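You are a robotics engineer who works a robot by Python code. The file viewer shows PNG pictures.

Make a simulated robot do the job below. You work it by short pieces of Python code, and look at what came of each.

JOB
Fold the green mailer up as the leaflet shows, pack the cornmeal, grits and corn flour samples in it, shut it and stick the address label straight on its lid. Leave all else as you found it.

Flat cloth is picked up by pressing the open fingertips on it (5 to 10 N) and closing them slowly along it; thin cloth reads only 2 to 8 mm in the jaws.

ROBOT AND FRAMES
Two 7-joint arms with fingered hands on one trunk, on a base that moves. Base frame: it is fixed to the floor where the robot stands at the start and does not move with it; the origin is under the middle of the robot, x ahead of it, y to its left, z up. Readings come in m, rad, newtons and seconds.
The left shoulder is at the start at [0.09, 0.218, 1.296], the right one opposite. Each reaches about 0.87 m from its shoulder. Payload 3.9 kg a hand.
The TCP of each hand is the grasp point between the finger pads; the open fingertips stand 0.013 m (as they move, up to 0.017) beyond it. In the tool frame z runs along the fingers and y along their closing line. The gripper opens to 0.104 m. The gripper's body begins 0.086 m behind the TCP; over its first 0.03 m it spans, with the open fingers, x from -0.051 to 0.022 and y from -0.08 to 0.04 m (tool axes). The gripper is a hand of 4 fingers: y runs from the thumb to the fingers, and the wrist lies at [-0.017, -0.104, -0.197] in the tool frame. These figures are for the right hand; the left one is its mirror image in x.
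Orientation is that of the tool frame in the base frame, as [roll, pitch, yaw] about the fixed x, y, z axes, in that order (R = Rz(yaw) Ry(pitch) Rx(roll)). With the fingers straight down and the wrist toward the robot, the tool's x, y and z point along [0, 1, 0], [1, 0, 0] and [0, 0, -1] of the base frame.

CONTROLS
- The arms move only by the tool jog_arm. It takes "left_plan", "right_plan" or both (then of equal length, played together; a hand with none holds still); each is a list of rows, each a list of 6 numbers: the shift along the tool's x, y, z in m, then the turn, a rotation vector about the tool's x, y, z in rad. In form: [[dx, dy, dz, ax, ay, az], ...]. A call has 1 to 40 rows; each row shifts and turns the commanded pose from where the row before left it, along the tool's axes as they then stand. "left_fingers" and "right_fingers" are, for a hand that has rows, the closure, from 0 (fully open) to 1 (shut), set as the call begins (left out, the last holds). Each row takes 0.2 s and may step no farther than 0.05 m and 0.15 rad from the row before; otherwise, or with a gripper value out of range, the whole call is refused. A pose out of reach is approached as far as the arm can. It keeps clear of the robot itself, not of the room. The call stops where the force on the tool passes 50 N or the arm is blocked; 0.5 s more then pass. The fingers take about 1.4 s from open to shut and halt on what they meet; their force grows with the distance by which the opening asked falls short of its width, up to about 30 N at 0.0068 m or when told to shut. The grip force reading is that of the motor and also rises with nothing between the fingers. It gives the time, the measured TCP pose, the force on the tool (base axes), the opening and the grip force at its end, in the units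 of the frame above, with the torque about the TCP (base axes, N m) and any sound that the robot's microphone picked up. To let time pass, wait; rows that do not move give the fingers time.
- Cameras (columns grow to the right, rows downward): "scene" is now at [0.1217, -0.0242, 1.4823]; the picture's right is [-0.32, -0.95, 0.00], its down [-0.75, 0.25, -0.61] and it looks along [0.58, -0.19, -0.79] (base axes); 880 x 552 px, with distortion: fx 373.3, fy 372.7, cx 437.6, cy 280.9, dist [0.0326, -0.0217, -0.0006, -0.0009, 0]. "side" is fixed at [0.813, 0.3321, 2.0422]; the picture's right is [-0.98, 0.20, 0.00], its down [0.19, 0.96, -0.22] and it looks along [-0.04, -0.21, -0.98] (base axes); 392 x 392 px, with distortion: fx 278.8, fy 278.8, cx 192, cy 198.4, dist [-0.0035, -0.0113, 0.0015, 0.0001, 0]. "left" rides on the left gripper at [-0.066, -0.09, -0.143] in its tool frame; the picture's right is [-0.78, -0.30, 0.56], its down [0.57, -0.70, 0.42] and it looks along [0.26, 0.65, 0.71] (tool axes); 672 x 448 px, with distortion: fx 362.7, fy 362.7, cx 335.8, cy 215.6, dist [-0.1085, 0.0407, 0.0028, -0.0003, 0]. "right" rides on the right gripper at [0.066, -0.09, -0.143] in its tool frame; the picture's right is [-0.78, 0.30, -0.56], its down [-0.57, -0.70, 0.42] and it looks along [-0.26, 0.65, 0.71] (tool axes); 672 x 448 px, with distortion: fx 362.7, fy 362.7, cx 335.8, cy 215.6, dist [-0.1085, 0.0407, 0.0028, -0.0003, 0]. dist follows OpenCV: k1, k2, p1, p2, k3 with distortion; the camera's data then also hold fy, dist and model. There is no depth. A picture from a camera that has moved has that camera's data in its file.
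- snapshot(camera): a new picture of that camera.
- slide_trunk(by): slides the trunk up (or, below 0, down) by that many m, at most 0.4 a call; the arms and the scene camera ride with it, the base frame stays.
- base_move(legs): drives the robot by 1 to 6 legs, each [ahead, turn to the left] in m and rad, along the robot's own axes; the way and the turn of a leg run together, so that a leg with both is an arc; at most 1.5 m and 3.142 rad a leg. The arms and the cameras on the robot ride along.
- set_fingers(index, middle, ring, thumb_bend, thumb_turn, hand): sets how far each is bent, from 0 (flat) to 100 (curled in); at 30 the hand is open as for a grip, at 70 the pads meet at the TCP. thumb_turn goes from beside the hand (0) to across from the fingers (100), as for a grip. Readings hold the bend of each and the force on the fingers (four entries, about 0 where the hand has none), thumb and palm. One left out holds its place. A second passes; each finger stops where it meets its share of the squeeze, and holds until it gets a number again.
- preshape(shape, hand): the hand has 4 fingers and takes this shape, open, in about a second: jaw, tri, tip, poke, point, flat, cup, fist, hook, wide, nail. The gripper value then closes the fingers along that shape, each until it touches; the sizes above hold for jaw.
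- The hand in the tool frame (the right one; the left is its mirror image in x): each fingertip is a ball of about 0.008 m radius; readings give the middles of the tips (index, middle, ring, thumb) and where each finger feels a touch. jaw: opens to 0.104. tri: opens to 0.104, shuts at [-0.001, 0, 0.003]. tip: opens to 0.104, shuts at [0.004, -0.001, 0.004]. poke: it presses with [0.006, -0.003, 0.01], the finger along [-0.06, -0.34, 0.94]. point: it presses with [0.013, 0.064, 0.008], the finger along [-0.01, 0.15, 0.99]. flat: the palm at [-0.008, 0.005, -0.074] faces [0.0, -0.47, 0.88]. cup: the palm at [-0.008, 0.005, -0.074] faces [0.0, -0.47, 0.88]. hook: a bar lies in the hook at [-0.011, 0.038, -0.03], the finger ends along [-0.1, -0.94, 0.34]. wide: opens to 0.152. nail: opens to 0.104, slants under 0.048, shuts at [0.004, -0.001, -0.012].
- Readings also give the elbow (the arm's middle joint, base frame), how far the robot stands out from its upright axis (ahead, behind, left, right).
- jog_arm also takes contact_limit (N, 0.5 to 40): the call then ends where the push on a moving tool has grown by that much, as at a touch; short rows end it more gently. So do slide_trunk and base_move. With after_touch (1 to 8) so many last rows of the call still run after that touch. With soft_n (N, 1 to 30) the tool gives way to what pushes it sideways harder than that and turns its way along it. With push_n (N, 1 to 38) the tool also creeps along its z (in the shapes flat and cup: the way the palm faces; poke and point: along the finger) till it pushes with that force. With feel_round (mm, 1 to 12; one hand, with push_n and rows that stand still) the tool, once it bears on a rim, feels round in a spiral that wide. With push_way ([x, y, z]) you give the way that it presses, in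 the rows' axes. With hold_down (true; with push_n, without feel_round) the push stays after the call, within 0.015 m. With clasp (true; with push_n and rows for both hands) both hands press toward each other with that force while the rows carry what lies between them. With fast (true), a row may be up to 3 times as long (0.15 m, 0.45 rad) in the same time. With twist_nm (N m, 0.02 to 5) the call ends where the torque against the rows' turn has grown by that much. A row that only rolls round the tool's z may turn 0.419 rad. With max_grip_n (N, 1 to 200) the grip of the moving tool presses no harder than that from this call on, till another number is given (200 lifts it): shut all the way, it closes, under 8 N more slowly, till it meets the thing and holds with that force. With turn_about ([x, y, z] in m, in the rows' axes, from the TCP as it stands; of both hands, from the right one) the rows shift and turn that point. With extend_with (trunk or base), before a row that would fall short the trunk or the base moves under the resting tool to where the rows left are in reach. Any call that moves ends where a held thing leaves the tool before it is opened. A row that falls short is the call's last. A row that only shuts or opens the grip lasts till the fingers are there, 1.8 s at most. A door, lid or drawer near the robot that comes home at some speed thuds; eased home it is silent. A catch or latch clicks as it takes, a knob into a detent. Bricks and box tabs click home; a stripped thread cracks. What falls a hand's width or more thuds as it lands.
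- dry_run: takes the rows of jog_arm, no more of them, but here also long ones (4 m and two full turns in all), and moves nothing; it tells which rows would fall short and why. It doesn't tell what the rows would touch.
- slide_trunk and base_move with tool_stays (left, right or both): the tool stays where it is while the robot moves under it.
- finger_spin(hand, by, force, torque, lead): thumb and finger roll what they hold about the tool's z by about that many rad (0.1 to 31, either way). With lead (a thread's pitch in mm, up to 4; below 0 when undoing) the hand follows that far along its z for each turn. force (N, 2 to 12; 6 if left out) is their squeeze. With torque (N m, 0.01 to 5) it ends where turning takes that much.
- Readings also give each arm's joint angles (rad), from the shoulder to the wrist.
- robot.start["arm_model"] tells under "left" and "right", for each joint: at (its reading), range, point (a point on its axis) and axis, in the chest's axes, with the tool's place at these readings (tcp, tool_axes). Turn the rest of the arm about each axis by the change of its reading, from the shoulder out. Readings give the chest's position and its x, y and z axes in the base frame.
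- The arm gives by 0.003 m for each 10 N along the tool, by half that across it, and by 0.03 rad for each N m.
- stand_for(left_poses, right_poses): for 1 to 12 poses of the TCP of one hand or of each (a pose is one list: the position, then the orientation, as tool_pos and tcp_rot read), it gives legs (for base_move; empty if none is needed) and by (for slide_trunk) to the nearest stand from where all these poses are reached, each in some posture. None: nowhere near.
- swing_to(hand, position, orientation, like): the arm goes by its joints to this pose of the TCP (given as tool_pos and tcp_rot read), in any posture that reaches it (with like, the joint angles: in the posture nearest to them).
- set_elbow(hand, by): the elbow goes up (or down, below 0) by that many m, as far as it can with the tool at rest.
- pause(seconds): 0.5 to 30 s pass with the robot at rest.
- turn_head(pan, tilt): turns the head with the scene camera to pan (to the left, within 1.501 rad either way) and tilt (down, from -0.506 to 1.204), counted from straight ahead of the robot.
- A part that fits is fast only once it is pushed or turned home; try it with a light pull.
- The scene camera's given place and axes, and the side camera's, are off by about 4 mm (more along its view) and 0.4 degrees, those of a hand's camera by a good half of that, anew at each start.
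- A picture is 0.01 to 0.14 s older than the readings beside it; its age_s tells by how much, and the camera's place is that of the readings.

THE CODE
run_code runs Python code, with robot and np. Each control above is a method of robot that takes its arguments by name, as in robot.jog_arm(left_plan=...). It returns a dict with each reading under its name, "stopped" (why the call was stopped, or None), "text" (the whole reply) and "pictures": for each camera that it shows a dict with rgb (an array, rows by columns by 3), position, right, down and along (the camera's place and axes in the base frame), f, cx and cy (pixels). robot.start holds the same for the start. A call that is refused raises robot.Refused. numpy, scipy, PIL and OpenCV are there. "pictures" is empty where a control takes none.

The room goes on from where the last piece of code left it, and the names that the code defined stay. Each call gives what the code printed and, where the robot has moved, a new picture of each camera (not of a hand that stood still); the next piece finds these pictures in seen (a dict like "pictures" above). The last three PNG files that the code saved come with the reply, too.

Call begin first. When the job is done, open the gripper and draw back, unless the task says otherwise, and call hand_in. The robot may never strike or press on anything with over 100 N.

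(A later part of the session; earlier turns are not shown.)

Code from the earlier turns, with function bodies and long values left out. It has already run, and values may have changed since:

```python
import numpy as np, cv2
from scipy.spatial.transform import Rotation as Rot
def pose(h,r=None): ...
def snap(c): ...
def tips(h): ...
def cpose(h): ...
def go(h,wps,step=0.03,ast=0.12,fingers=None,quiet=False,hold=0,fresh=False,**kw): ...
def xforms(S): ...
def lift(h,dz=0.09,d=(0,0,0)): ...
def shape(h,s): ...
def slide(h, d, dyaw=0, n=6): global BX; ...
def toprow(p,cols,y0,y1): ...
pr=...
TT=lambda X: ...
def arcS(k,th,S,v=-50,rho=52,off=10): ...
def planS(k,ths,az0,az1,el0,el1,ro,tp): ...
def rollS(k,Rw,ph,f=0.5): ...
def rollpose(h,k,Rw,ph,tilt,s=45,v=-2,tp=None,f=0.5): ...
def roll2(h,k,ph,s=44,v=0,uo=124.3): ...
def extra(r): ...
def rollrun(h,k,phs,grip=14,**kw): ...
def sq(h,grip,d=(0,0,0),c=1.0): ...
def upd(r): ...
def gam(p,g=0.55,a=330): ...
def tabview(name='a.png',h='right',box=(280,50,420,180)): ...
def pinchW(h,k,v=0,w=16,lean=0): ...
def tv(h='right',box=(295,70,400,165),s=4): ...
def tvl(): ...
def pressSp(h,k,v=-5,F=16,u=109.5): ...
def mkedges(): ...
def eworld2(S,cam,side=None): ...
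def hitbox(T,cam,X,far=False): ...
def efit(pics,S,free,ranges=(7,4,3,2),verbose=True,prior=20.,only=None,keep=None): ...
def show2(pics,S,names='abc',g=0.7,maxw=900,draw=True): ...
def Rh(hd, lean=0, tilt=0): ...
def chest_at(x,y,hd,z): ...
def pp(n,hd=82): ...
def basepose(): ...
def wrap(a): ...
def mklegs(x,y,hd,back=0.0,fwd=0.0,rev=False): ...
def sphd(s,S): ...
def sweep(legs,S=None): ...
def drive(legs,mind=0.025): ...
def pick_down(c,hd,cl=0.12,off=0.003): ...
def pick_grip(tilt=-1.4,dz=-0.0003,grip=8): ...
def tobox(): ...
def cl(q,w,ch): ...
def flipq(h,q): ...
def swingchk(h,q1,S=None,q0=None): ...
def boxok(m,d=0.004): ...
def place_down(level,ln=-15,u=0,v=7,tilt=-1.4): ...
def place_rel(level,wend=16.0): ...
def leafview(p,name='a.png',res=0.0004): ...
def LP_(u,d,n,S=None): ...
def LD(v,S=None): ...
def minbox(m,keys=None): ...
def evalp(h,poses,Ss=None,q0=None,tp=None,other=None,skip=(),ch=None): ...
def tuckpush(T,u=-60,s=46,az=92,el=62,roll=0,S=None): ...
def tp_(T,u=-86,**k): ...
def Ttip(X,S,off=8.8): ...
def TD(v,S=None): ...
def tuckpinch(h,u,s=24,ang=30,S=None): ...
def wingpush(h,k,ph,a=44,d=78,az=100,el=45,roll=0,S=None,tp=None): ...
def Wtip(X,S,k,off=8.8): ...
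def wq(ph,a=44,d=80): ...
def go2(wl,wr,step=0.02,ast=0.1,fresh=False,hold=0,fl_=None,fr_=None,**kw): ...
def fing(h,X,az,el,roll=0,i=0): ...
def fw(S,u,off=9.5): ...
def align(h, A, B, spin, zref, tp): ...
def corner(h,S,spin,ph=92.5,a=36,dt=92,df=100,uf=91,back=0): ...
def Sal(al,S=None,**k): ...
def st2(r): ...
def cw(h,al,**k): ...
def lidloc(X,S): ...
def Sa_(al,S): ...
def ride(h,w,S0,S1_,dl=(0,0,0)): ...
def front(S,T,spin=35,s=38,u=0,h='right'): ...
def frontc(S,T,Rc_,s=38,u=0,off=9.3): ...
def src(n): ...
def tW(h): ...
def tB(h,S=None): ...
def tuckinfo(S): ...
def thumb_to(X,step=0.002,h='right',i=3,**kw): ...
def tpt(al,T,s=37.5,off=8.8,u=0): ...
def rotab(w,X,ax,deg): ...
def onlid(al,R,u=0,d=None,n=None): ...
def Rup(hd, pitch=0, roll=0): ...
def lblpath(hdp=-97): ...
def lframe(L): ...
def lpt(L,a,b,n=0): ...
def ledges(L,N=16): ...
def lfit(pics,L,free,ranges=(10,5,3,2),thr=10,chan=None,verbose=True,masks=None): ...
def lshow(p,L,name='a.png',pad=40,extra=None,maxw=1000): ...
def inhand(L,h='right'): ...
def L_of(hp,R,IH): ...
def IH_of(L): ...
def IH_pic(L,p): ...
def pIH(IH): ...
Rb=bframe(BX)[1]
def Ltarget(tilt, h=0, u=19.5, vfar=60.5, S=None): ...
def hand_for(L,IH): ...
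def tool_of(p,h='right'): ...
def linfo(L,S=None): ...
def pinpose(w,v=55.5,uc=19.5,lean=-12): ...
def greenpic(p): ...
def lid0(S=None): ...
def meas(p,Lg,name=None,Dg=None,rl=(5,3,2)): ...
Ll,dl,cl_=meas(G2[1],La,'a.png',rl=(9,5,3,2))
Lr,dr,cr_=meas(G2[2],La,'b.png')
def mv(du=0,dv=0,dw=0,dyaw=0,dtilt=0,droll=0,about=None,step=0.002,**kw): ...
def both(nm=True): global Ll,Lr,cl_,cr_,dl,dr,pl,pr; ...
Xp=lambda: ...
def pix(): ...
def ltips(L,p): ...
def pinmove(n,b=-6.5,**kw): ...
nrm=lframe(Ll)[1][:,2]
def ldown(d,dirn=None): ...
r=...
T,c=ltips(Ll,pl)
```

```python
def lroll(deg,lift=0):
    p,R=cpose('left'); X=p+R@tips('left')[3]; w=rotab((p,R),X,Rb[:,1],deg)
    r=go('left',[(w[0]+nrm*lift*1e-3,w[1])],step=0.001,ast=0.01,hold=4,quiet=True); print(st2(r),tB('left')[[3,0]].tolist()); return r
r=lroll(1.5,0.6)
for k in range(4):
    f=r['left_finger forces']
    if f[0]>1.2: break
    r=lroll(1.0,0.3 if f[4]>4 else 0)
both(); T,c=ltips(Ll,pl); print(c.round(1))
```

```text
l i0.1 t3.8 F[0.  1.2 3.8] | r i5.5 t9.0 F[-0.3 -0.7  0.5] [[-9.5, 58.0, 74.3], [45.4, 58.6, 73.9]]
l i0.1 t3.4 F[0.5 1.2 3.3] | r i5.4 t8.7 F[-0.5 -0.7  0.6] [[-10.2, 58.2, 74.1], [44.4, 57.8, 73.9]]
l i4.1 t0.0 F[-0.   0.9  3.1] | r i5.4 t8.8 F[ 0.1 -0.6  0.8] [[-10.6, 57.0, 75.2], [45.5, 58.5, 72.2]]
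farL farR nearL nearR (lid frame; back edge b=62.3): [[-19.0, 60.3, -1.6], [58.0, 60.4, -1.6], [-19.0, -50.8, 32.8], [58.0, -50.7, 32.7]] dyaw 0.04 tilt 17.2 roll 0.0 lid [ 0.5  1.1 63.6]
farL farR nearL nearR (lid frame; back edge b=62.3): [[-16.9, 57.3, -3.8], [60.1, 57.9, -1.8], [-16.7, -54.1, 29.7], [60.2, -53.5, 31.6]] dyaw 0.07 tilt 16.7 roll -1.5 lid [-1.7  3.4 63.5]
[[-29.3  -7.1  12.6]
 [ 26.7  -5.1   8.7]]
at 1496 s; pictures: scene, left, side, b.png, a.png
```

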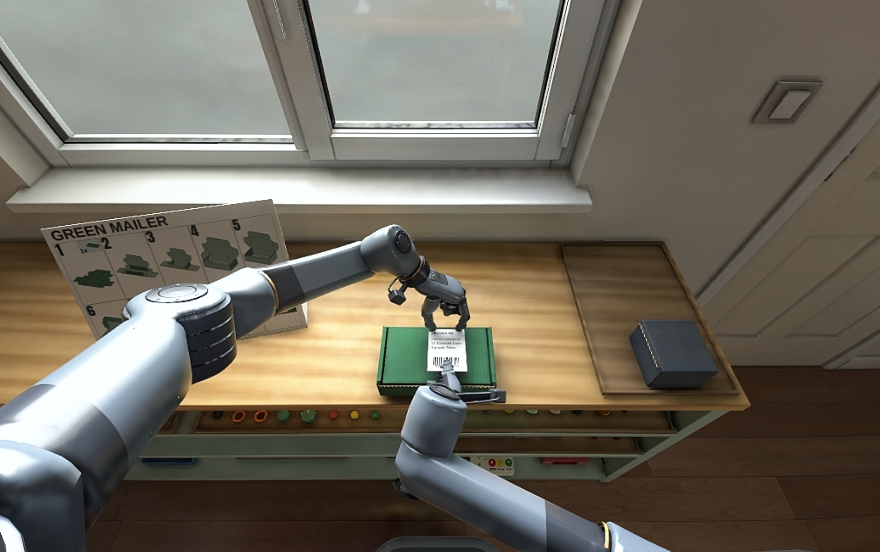

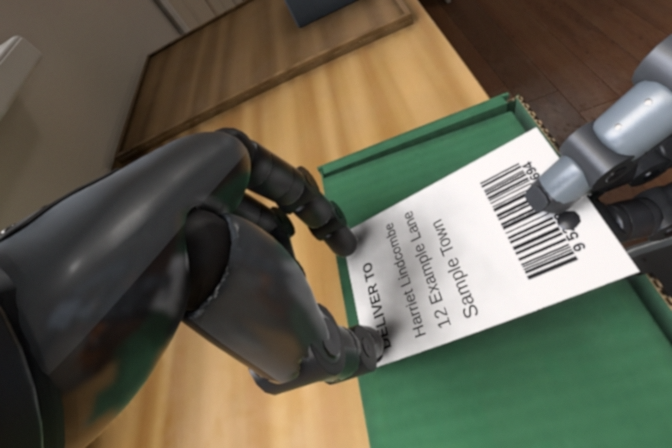

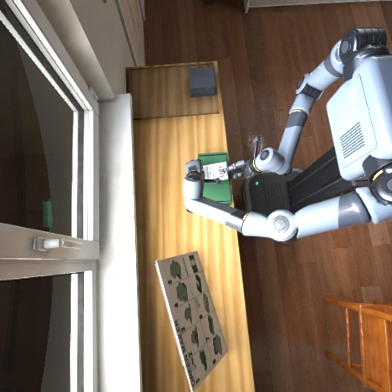

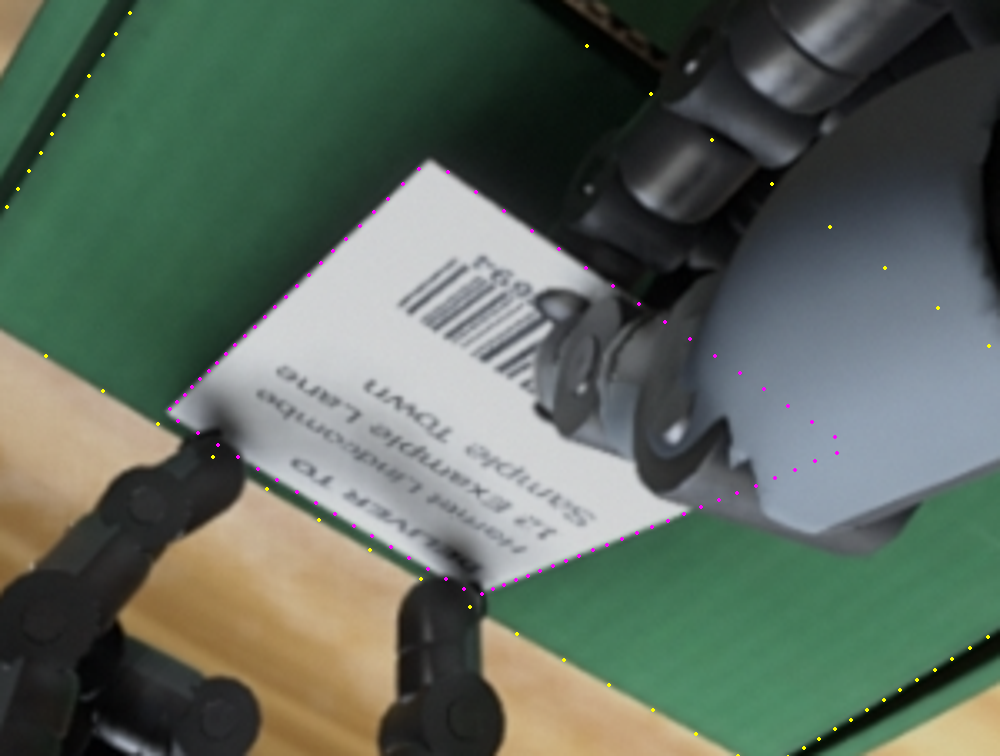

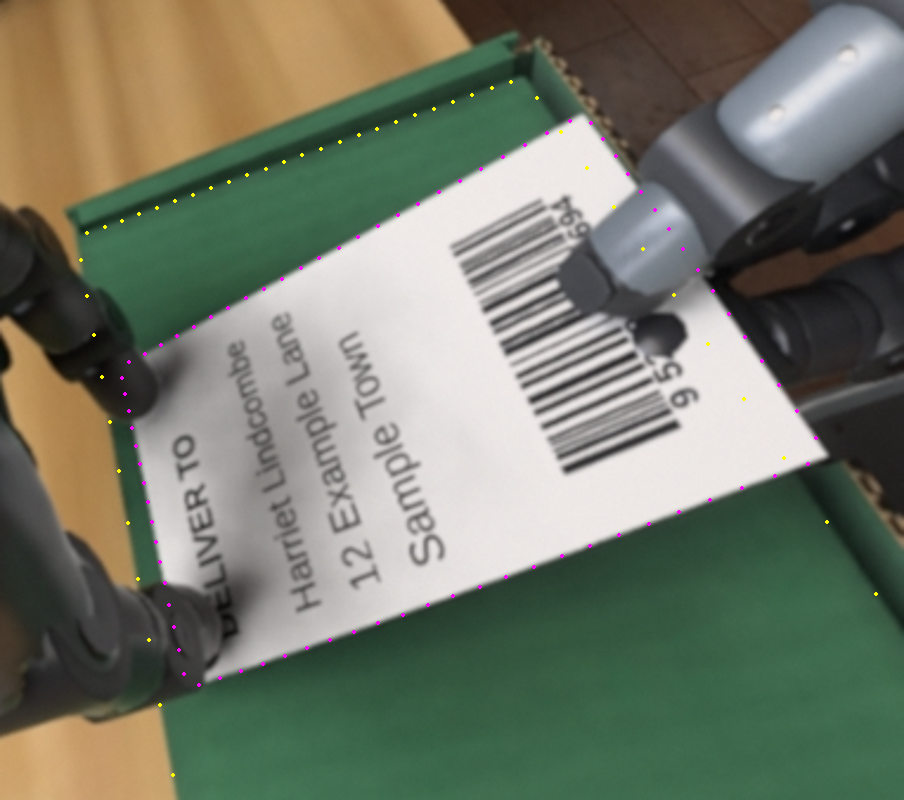

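```python
r=lroll(-0.6,0)
R=cpose('left')[1]; way=[float(x) for x in R.T@np.array([0,0,-1.])]
r=upd(robot.jog_arm(left_plan=[[0.]*6]*8,push_n=6,push_way=way,hold_down=True)); print(r['stopped'],st2(r),extra(r),tB('left')[[3,0]].tolist())
both(); T,c=ltips(Ll,pl); print(c.round(1))
print({k:v for k,v in r.items() if k.startswith('right') and 'bend' in k})
```

```text
l i0.4 t2.3 F[-0.   0.2  2.9] | r i5.4 t8.7 F[ 0.1 -0.3  0.5] [[-10.1, 57.9, 74.5], [45.2, 58.3, 72.9]]
None l i0.1 t6.8 F[-0.4  0.7  5.7] | r i5.7 t8.6 F[ 0.3 -1.4  0.2] [] [[-9.3, 58.0, 73.5], [45.9, 58.6, 71.7]]
farL farR nearL nearR (lid frame; back edge b=62.3): [[-19.2, 60.6, -1.7], [57.8, 60.8, -1.8], [-18.7, -50.5, 32.7], [58.3, -50.2, 32.6]] dyaw 0.22 tilt 17.2 roll 0.0 lid [ 0.5  1.1 63.7]
farL farR nearL nearR (lid frame; back edge b=62.3): [[-16.8, 57.5, -3.7], [60.1, 58.4, -1.8], [-16.3, -53.9, 29.8], [60.7, -53.0, 31.7]] dyaw 0.27 tilt 16.8 roll -1.5 lid [-1.5  3.1 62.7]
[[-28.1  -6.1  12.6]
 [ 27.1  -5.4   9.6]]
{'right_bend': [71.0, 71.0, 100.0, 70.0, 100.0]}
at 1499 s; pictures: scene, side, b.png, a.png
```

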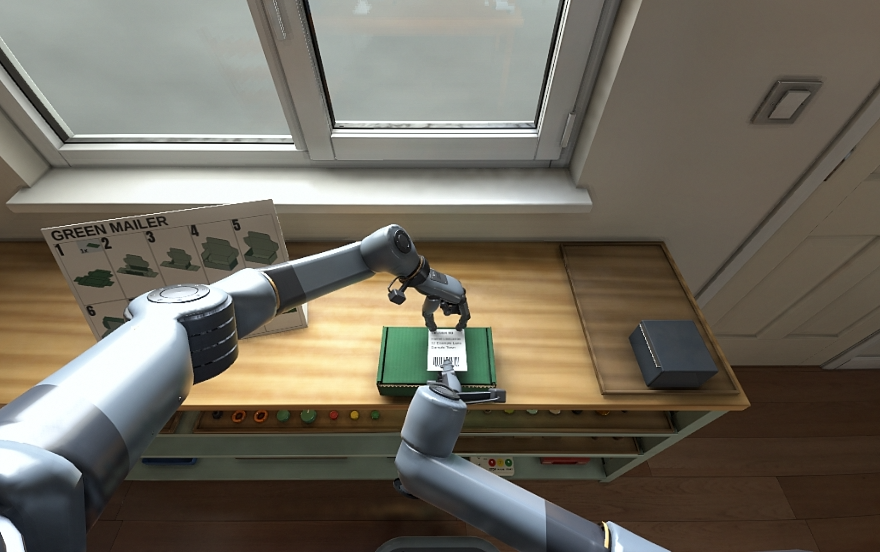

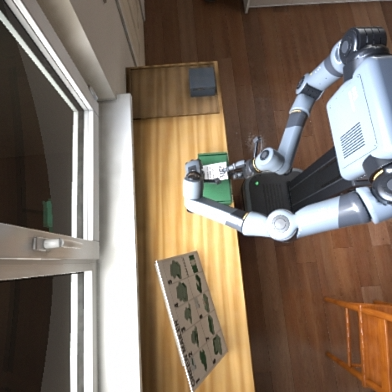

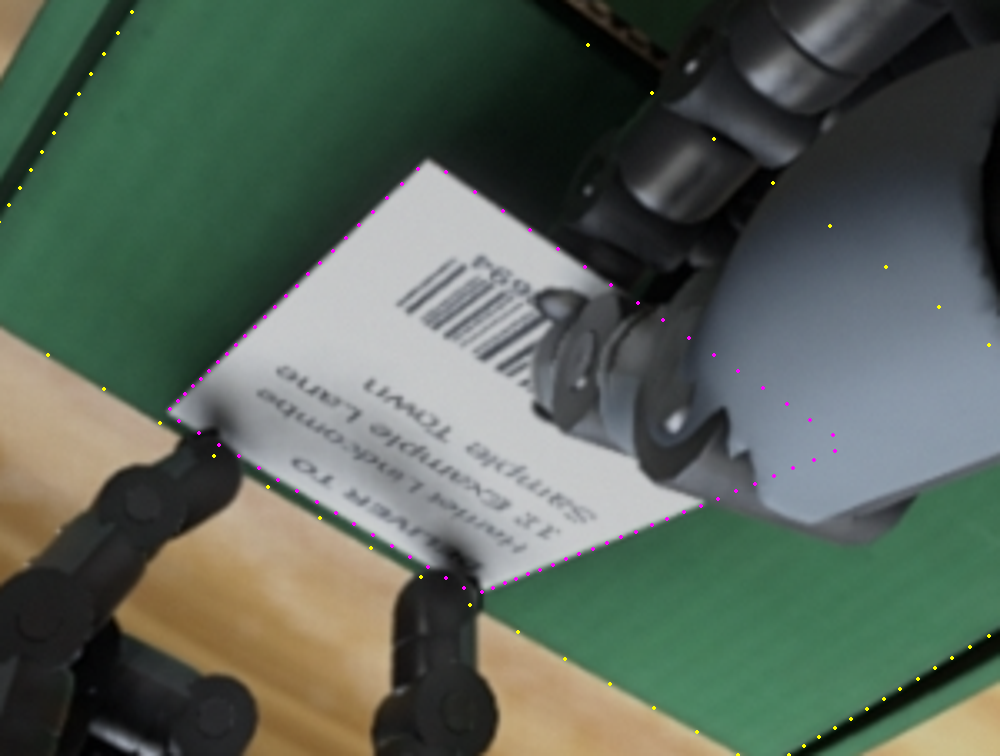

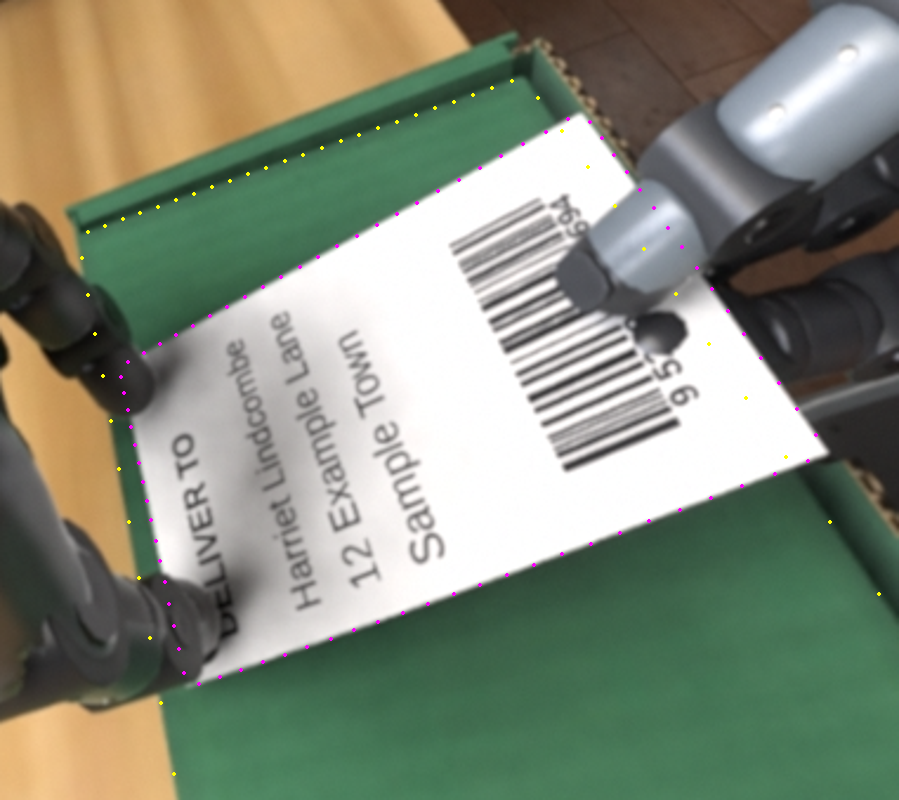

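```python
def lpush(deg=0,N=6,n=6):
    R=pose('left')[1]; way=[float(x) for x in R.T@np.array([0,0,-1.])]; rv=R.T@Rb[:,1]*np.radians(deg)
    rows=[[0,0,0,*[float(x) for x in rv/2]]]*2+[[0.]*6]*n
    r=upd(robot.jog_arm(left_plan=rows,push_n=N,push_way=way,hold_down=True)); print(r['stopped'],st2(r),extra(r),tB('left')[[3,0]].tolist()); return r
for k in range(5):
    f=r['left_finger forces']
    if min(f[0],f[4])>1.5: break
    r=lpush(0.35 if f[4]>f[0] else -0.25)
both()
```

```text
None l i1.3 t4.9 F[0.1 0.7 6.2] | r i5.7 t8.4 F[ 0.2 -1.  -0. ] [] [[-9.1, 58.3, 74.3], [46.2, 58.8, 72.5]]
None l i2.8 t2.3 F[0.7 1.4 6.4] | r i5.6 t8.5 F[-0.4 -1.3  0.1] [] [[-9.5, 58.2, 74.4], [45.7, 58.8, 72.2]]
farL farR nearL nearR (lid frame; back edge b=62.3): [[-19.3, 60.7, -1.6], [57.7, 61.0, -1.7], [-18.8, -50.3, 32.8], [58.2, -50.1, 32.8]] dyaw 0.21 tilt 17.3 roll 0.1 lid [ 0.3  1.2 63.6]
farL farR nearL nearR (lid frame; back edge b=62.3): [[-16.6, 57.6, -4.0], [60.4, 58.4, -2.4], [-16.2, -53.6, 29.9], [60.8, -52.9, 31.5]] dyaw 0.19 tilt 16.9 roll -1.3 lid [-3.5  3.  63.5]
at 1503 s; pictures: scene, left, side, b.png, a.png
```

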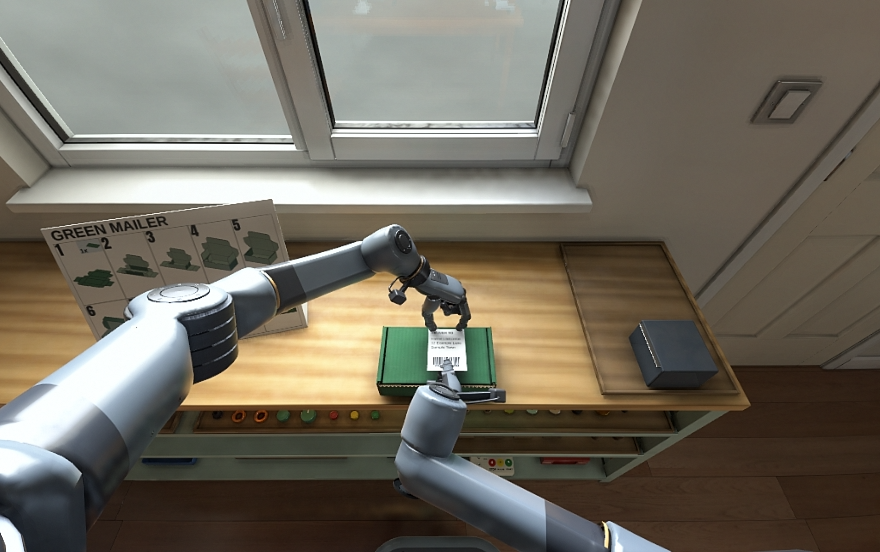

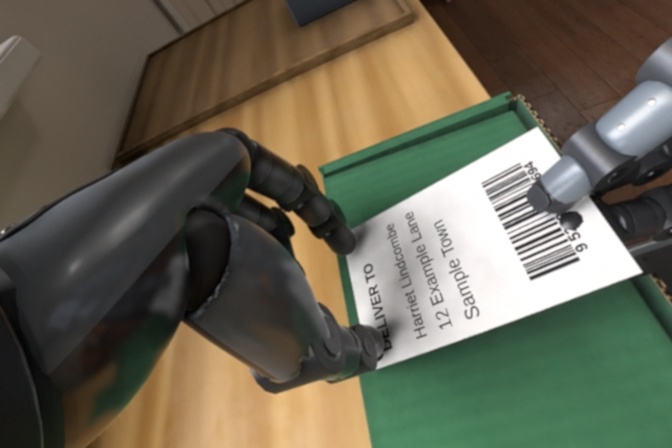

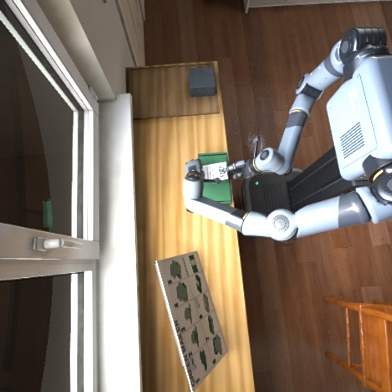

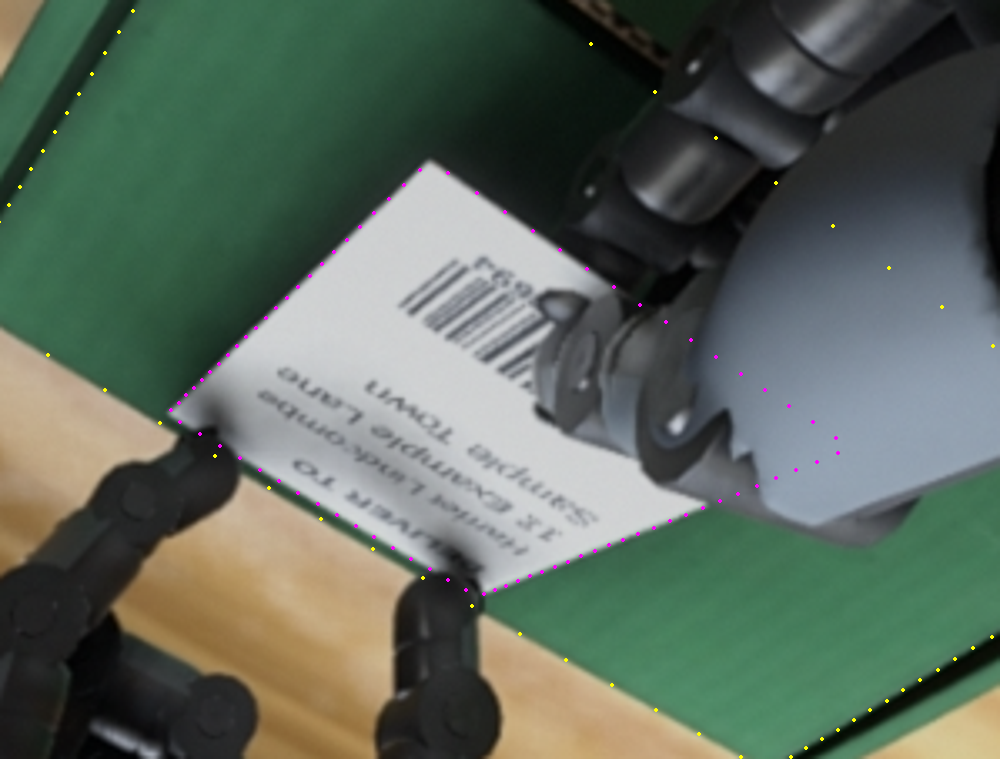

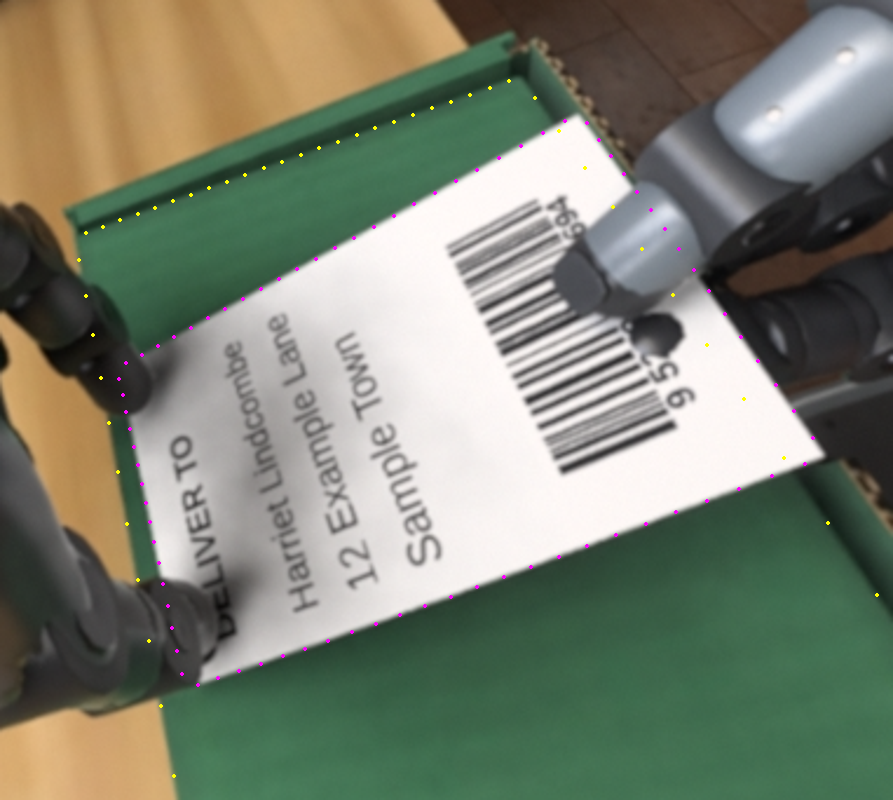

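```python
r=upd(robot.set_fingers(thumb_bend=60,hand='right')); print(r['stopped'],st2(r),r['right_finger forces'],r['right_bend'],extra(r),tips('right')[[0,1,3]].round(4).tolist())
def both2(nm=True,rl=(8,5,3,2)):
    global Ll,Lr,dl,dr,cl_,cr_,pl,pr
    pl=snap('left'); pr=snap('right')
    Lr,dr,cr_=meas(pr,Lr,'b.png' if nm else None,rl=rl)
    Ll,dl,cl_=meas(pl,Ll,'a.png' if nm else None,rl=rl)
both2()
```

```text
None l i5.8 t0.0 F[0.7 0.5 5.8] | r i0.3 t0.1 F[-0.2 -0.7  0.2] [0.3, 0.4, 0.0, 0.1, 0.1, 0.0] [71.0, 71.0, 100.0, 60.0, 100.0] [] [[0.007, 0.0037, 0.0024], [-0.0109, 0.0041, 0.0044], [-0.0016, -0.0214, 0.0034]]
farL farR nearL nearR (lid frame; back edge b=62.3): [[-19.3, 60.7, -1.6], [57.7, 60.8, -1.7], [-19.2, -49.9, 34.5], [57.8, -49.8, 34.4]] dyaw 0.08 tilt 18.1 roll 0.1 lid [ 0.3  1.3 63.6]
farL farR nearL nearR (lid frame; back edge b=62.3): [[-16.4, 57.8, -4.3], [60.6, 58.3, -2.6], [-16.5, -52.8, 31.7], [60.4, -52.3, 33.3]] dyaw -0.08 tilt 18.0 roll -1.3 lid [-2.5  2.3 62.7]
at 1504 s; pictures: scene, right, left, side, b.png, a.png
```

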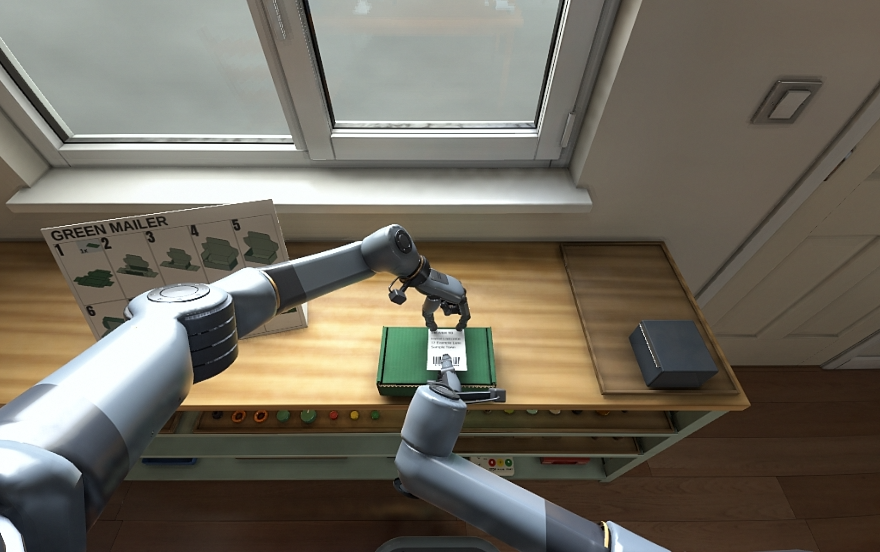

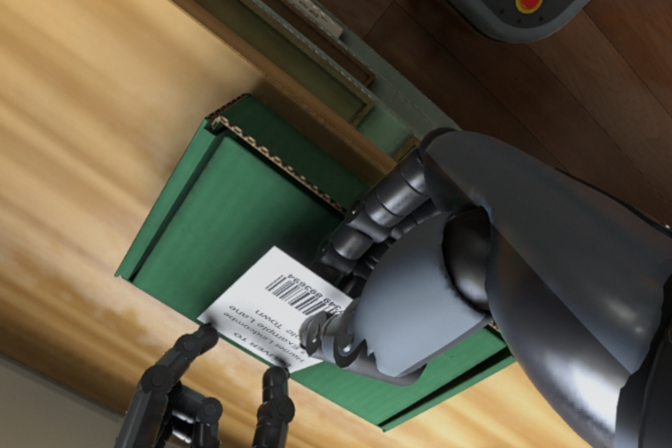

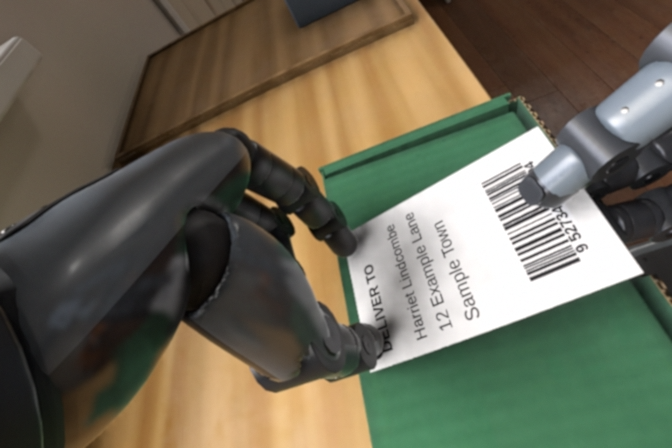

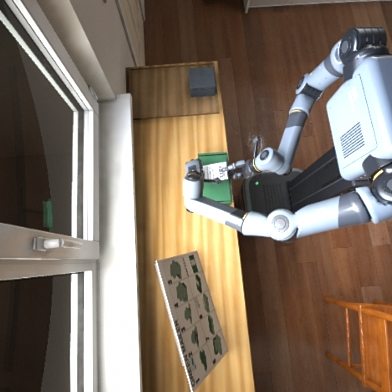

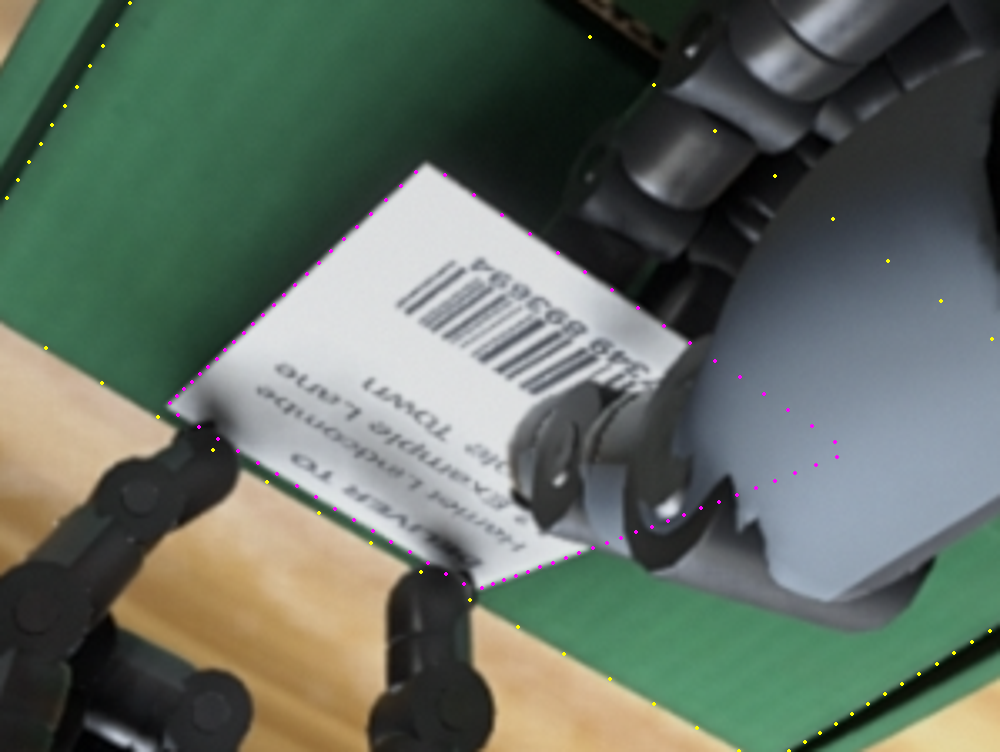

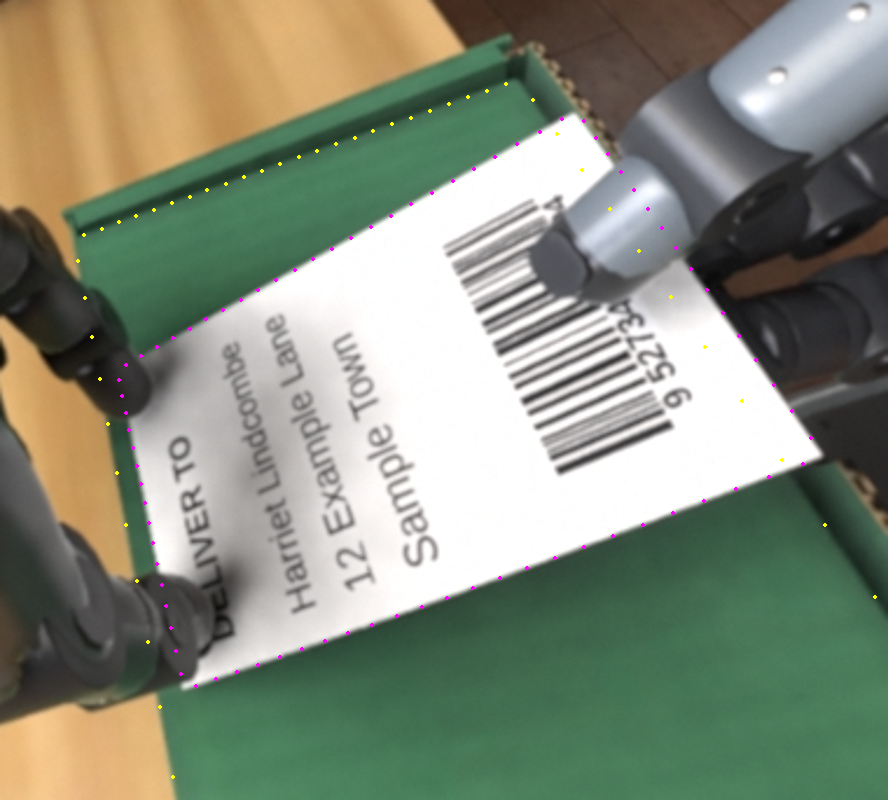

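```python
r=lpush(-0.2)
f=r['left_finger forces']
if min(f[0],f[4])<0.8: r=lpush(-0.2 if f[0]>f[4] else 0.12)
for dv,dw in [(-6,-0.8),(-6,-2.2)]:
    r=mv(0,dv,dw,step=0.001); print(st2(r))
    both2(False)
both2(True)
```

```text
None l i6.4 t0.2 F[0.1 0.9 6.2] | r i0.3 t0.0 F[-0.1 -0.1 -0.6] [] [[-9.7, 58.2, 73.4], [45.7, 58.6, 72.8]]
None l i4.6 t0.7 F[-0.9  0.8  5.6] | r i0.2 t0.1 F[ 0.3 -0.  -0.1] [] [[-10.6, 58.5, 74.9], [45.3, 59.2, 73.6]]
  [0.2, 0.3, 0.1, 0.0, 0.0, 0.0] [-0.2 -0.1 -0.6] [[29.4, -46.3, 82.0], [11.3, -45.6, 82.7]] []
l i4.8 t1.4 F[-0.2 -0.   5.2] | r i0.2 t0.0 F[-0.2 -0.1 -0.6]
farL farR nearL nearR (lid frame; back edge b=62.3): [[-19.1, 60.1, -1.7], [57.9, 60.5, -1.8], [-18.4, -50.9, 33.0], [58.6, -50.5, 32.8]] dyaw 0.35 tilt 17.3 roll 0.1 lid [ 0.1  1.2 63.4]
farL farR nearL nearR (lid frame; back edge b=62.3): [[-15.9, 57.0, -4.6], [61.1, 57.8, -2.7], [-15.5, -54.3, 29.1], [61.5, -53.5, 30.9]] dyaw 0.21 tilt 16.8 roll -1.4 lid [-3.8  4.  64.7]
  [0.1, 0.2, 0.0, 0.1, 0.0, 0.0] [ 0.   0.1 -0.3] [[29.3, -53.4, 80.2], [11.2, -52.8, 80.9]] []
l i4.9 t0.5 F[-0.5  0.5  5.6] | r i0.1 t0.0 F[ 0.   0.1 -0.3]
farL farR nearL nearR (lid frame; back edge b=62.3): [[-18.9, 59.8, -1.7], [58.1, 60.5, -1.9], [-17.9, -52.5, 28.6], [59.1, -51.8, 28.4]] dyaw 0.51 tilt 15.1 roll 0.2 lid [ 0.7  1.6 63.1]
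farL farR nearL nearR (lid frame; back edge b=62.3): [[-16.3, 56.2, -3.9], [60.6, 57.6, -2.0], [-14.9, -56.3, 25.5], [62.0, -54.8, 27.4]] dyaw 0.72 tilt 14.7 roll -1.5 lid [-3.4  4.1 64.2]
farL farR nearL nearR (lid frame; back edge b=62.3): [[-19.0, 59.8, -1.7], [58.0, 60.5, -1.9], [-17.8, -52.5, 28.6], [59.2, -51.7, 28.4]] dyaw 0.59 tilt 15.1 roll 0.1 lid [ 0.7  1.5 63.2]
farL farR nearL nearR (lid frame; back edge b=62.3): [[-22.1, 58.8, 1.9], [54.9, 60.4, 3.9], [-20.5, -53.7, 31.4], [56.5, -52.1, 33.3]] dyaw 0.80 tilt 14.7 roll -1.5 lid [ 2.3  1.7 58.3]
at 1513 s; pictures: scene, right, side, b.png, a.png
```

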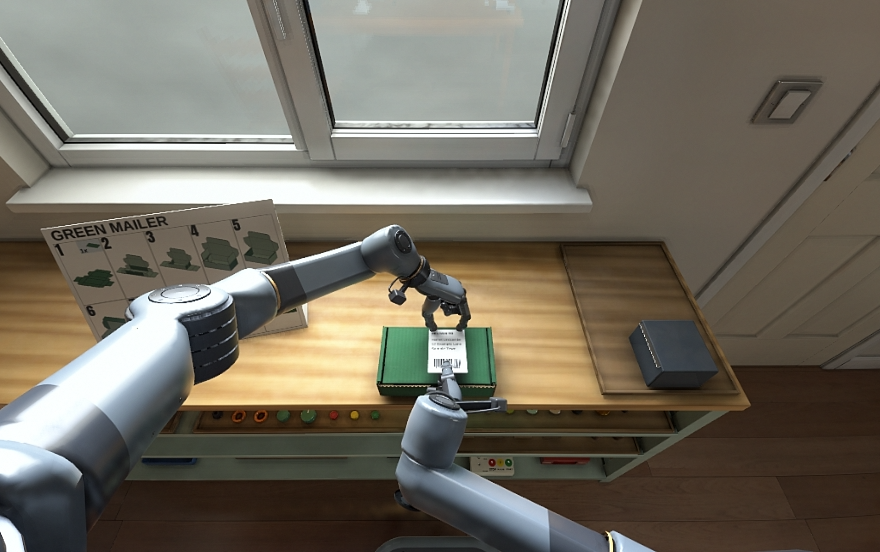

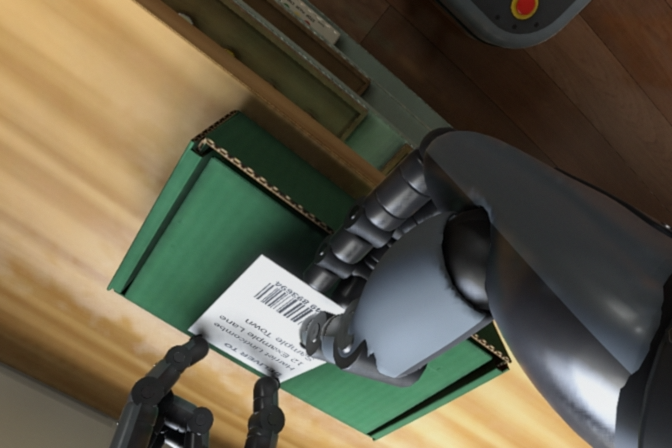

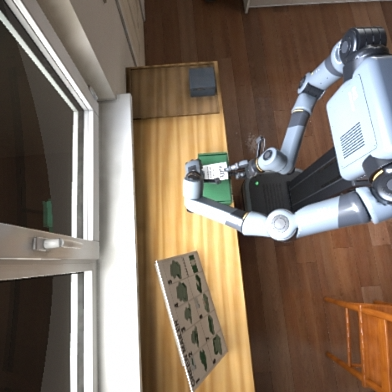

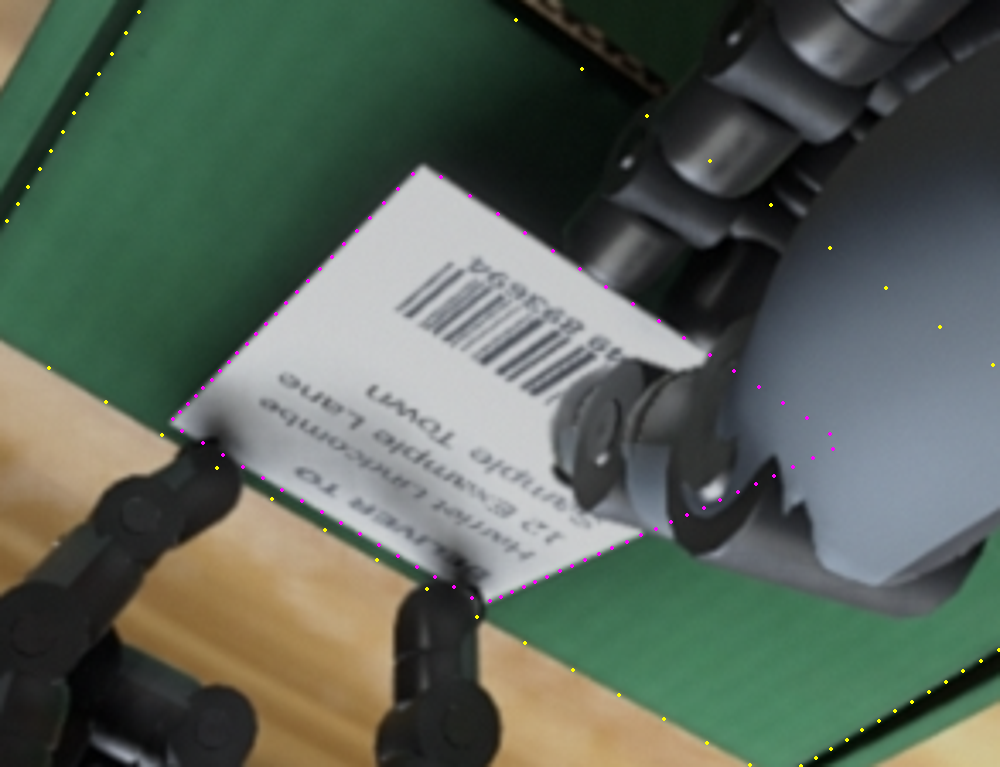

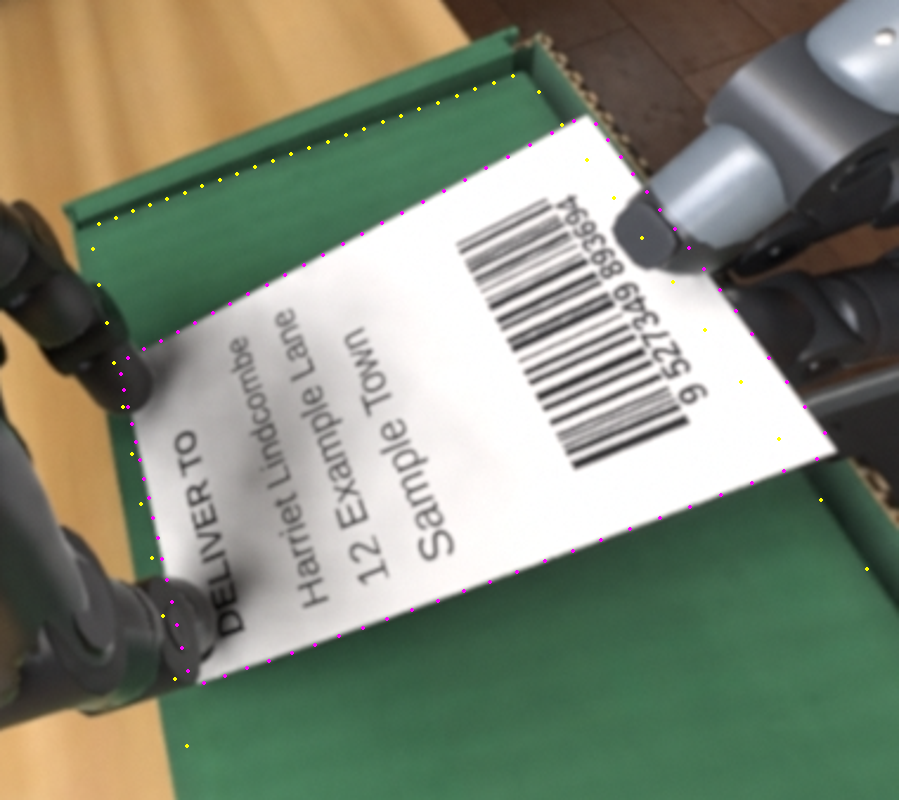

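```python
r=lpush(-0.2,N=7)
r=mv(-3,-4,-3,step=0.0015); print(st2(r))
Ll=dict(Ll,pitch=Ll['pitch']-2.5,z=Ll['z']-0.0025); Lr=dict(Lr,pitch=Lr['pitch']-2.5,z=Lr['z']-0.0025)
both2(True)
```

```text
None l i4.7 t4.0 F[-0.1  1.2  7.4] | r i0.2 t0.0 F[-0.   0.  -0.5] [] [[-8.2, 58.3, 72.2], [46.7, 59.4, 70.9]]
  [0.0, 0.8, 0.0, 0.0, 0.0, 0.0] [ 0.  -0.3  0.2] [[25.1, -57.2, 77.5], [7.0, -57.1, 78.7]] []
l i5.5 t1.3 F[0.5 1.  6.9] | r i0.0 t0.0 F[ 0.  -0.3  0.2]
farL farR nearL nearR (lid frame; back edge b=62.3): [[-18.9, 58.9, -1.4], [58.1, 59.8, -1.6], [-17.6, -54.2, 25.5], [59.4, -53.4, 25.2]] dyaw 0.66 tilt 13.4 roll 0.1 lid [ 1.   1.7 63.8]
farL farR nearL nearR (lid frame; back edge b=62.3): [[-15.7, 55.8, -4.6], [61.3, 57.0, -2.7], [-14.5, -57.6, 21.4], [62.4, -56.3, 23.3]] dyaw 0.58 tilt 12.9 roll -1.5 lid [-2.1  2.4 63.2]
at 1517 s; pictures: scene, right, side, b.png, a.png
```

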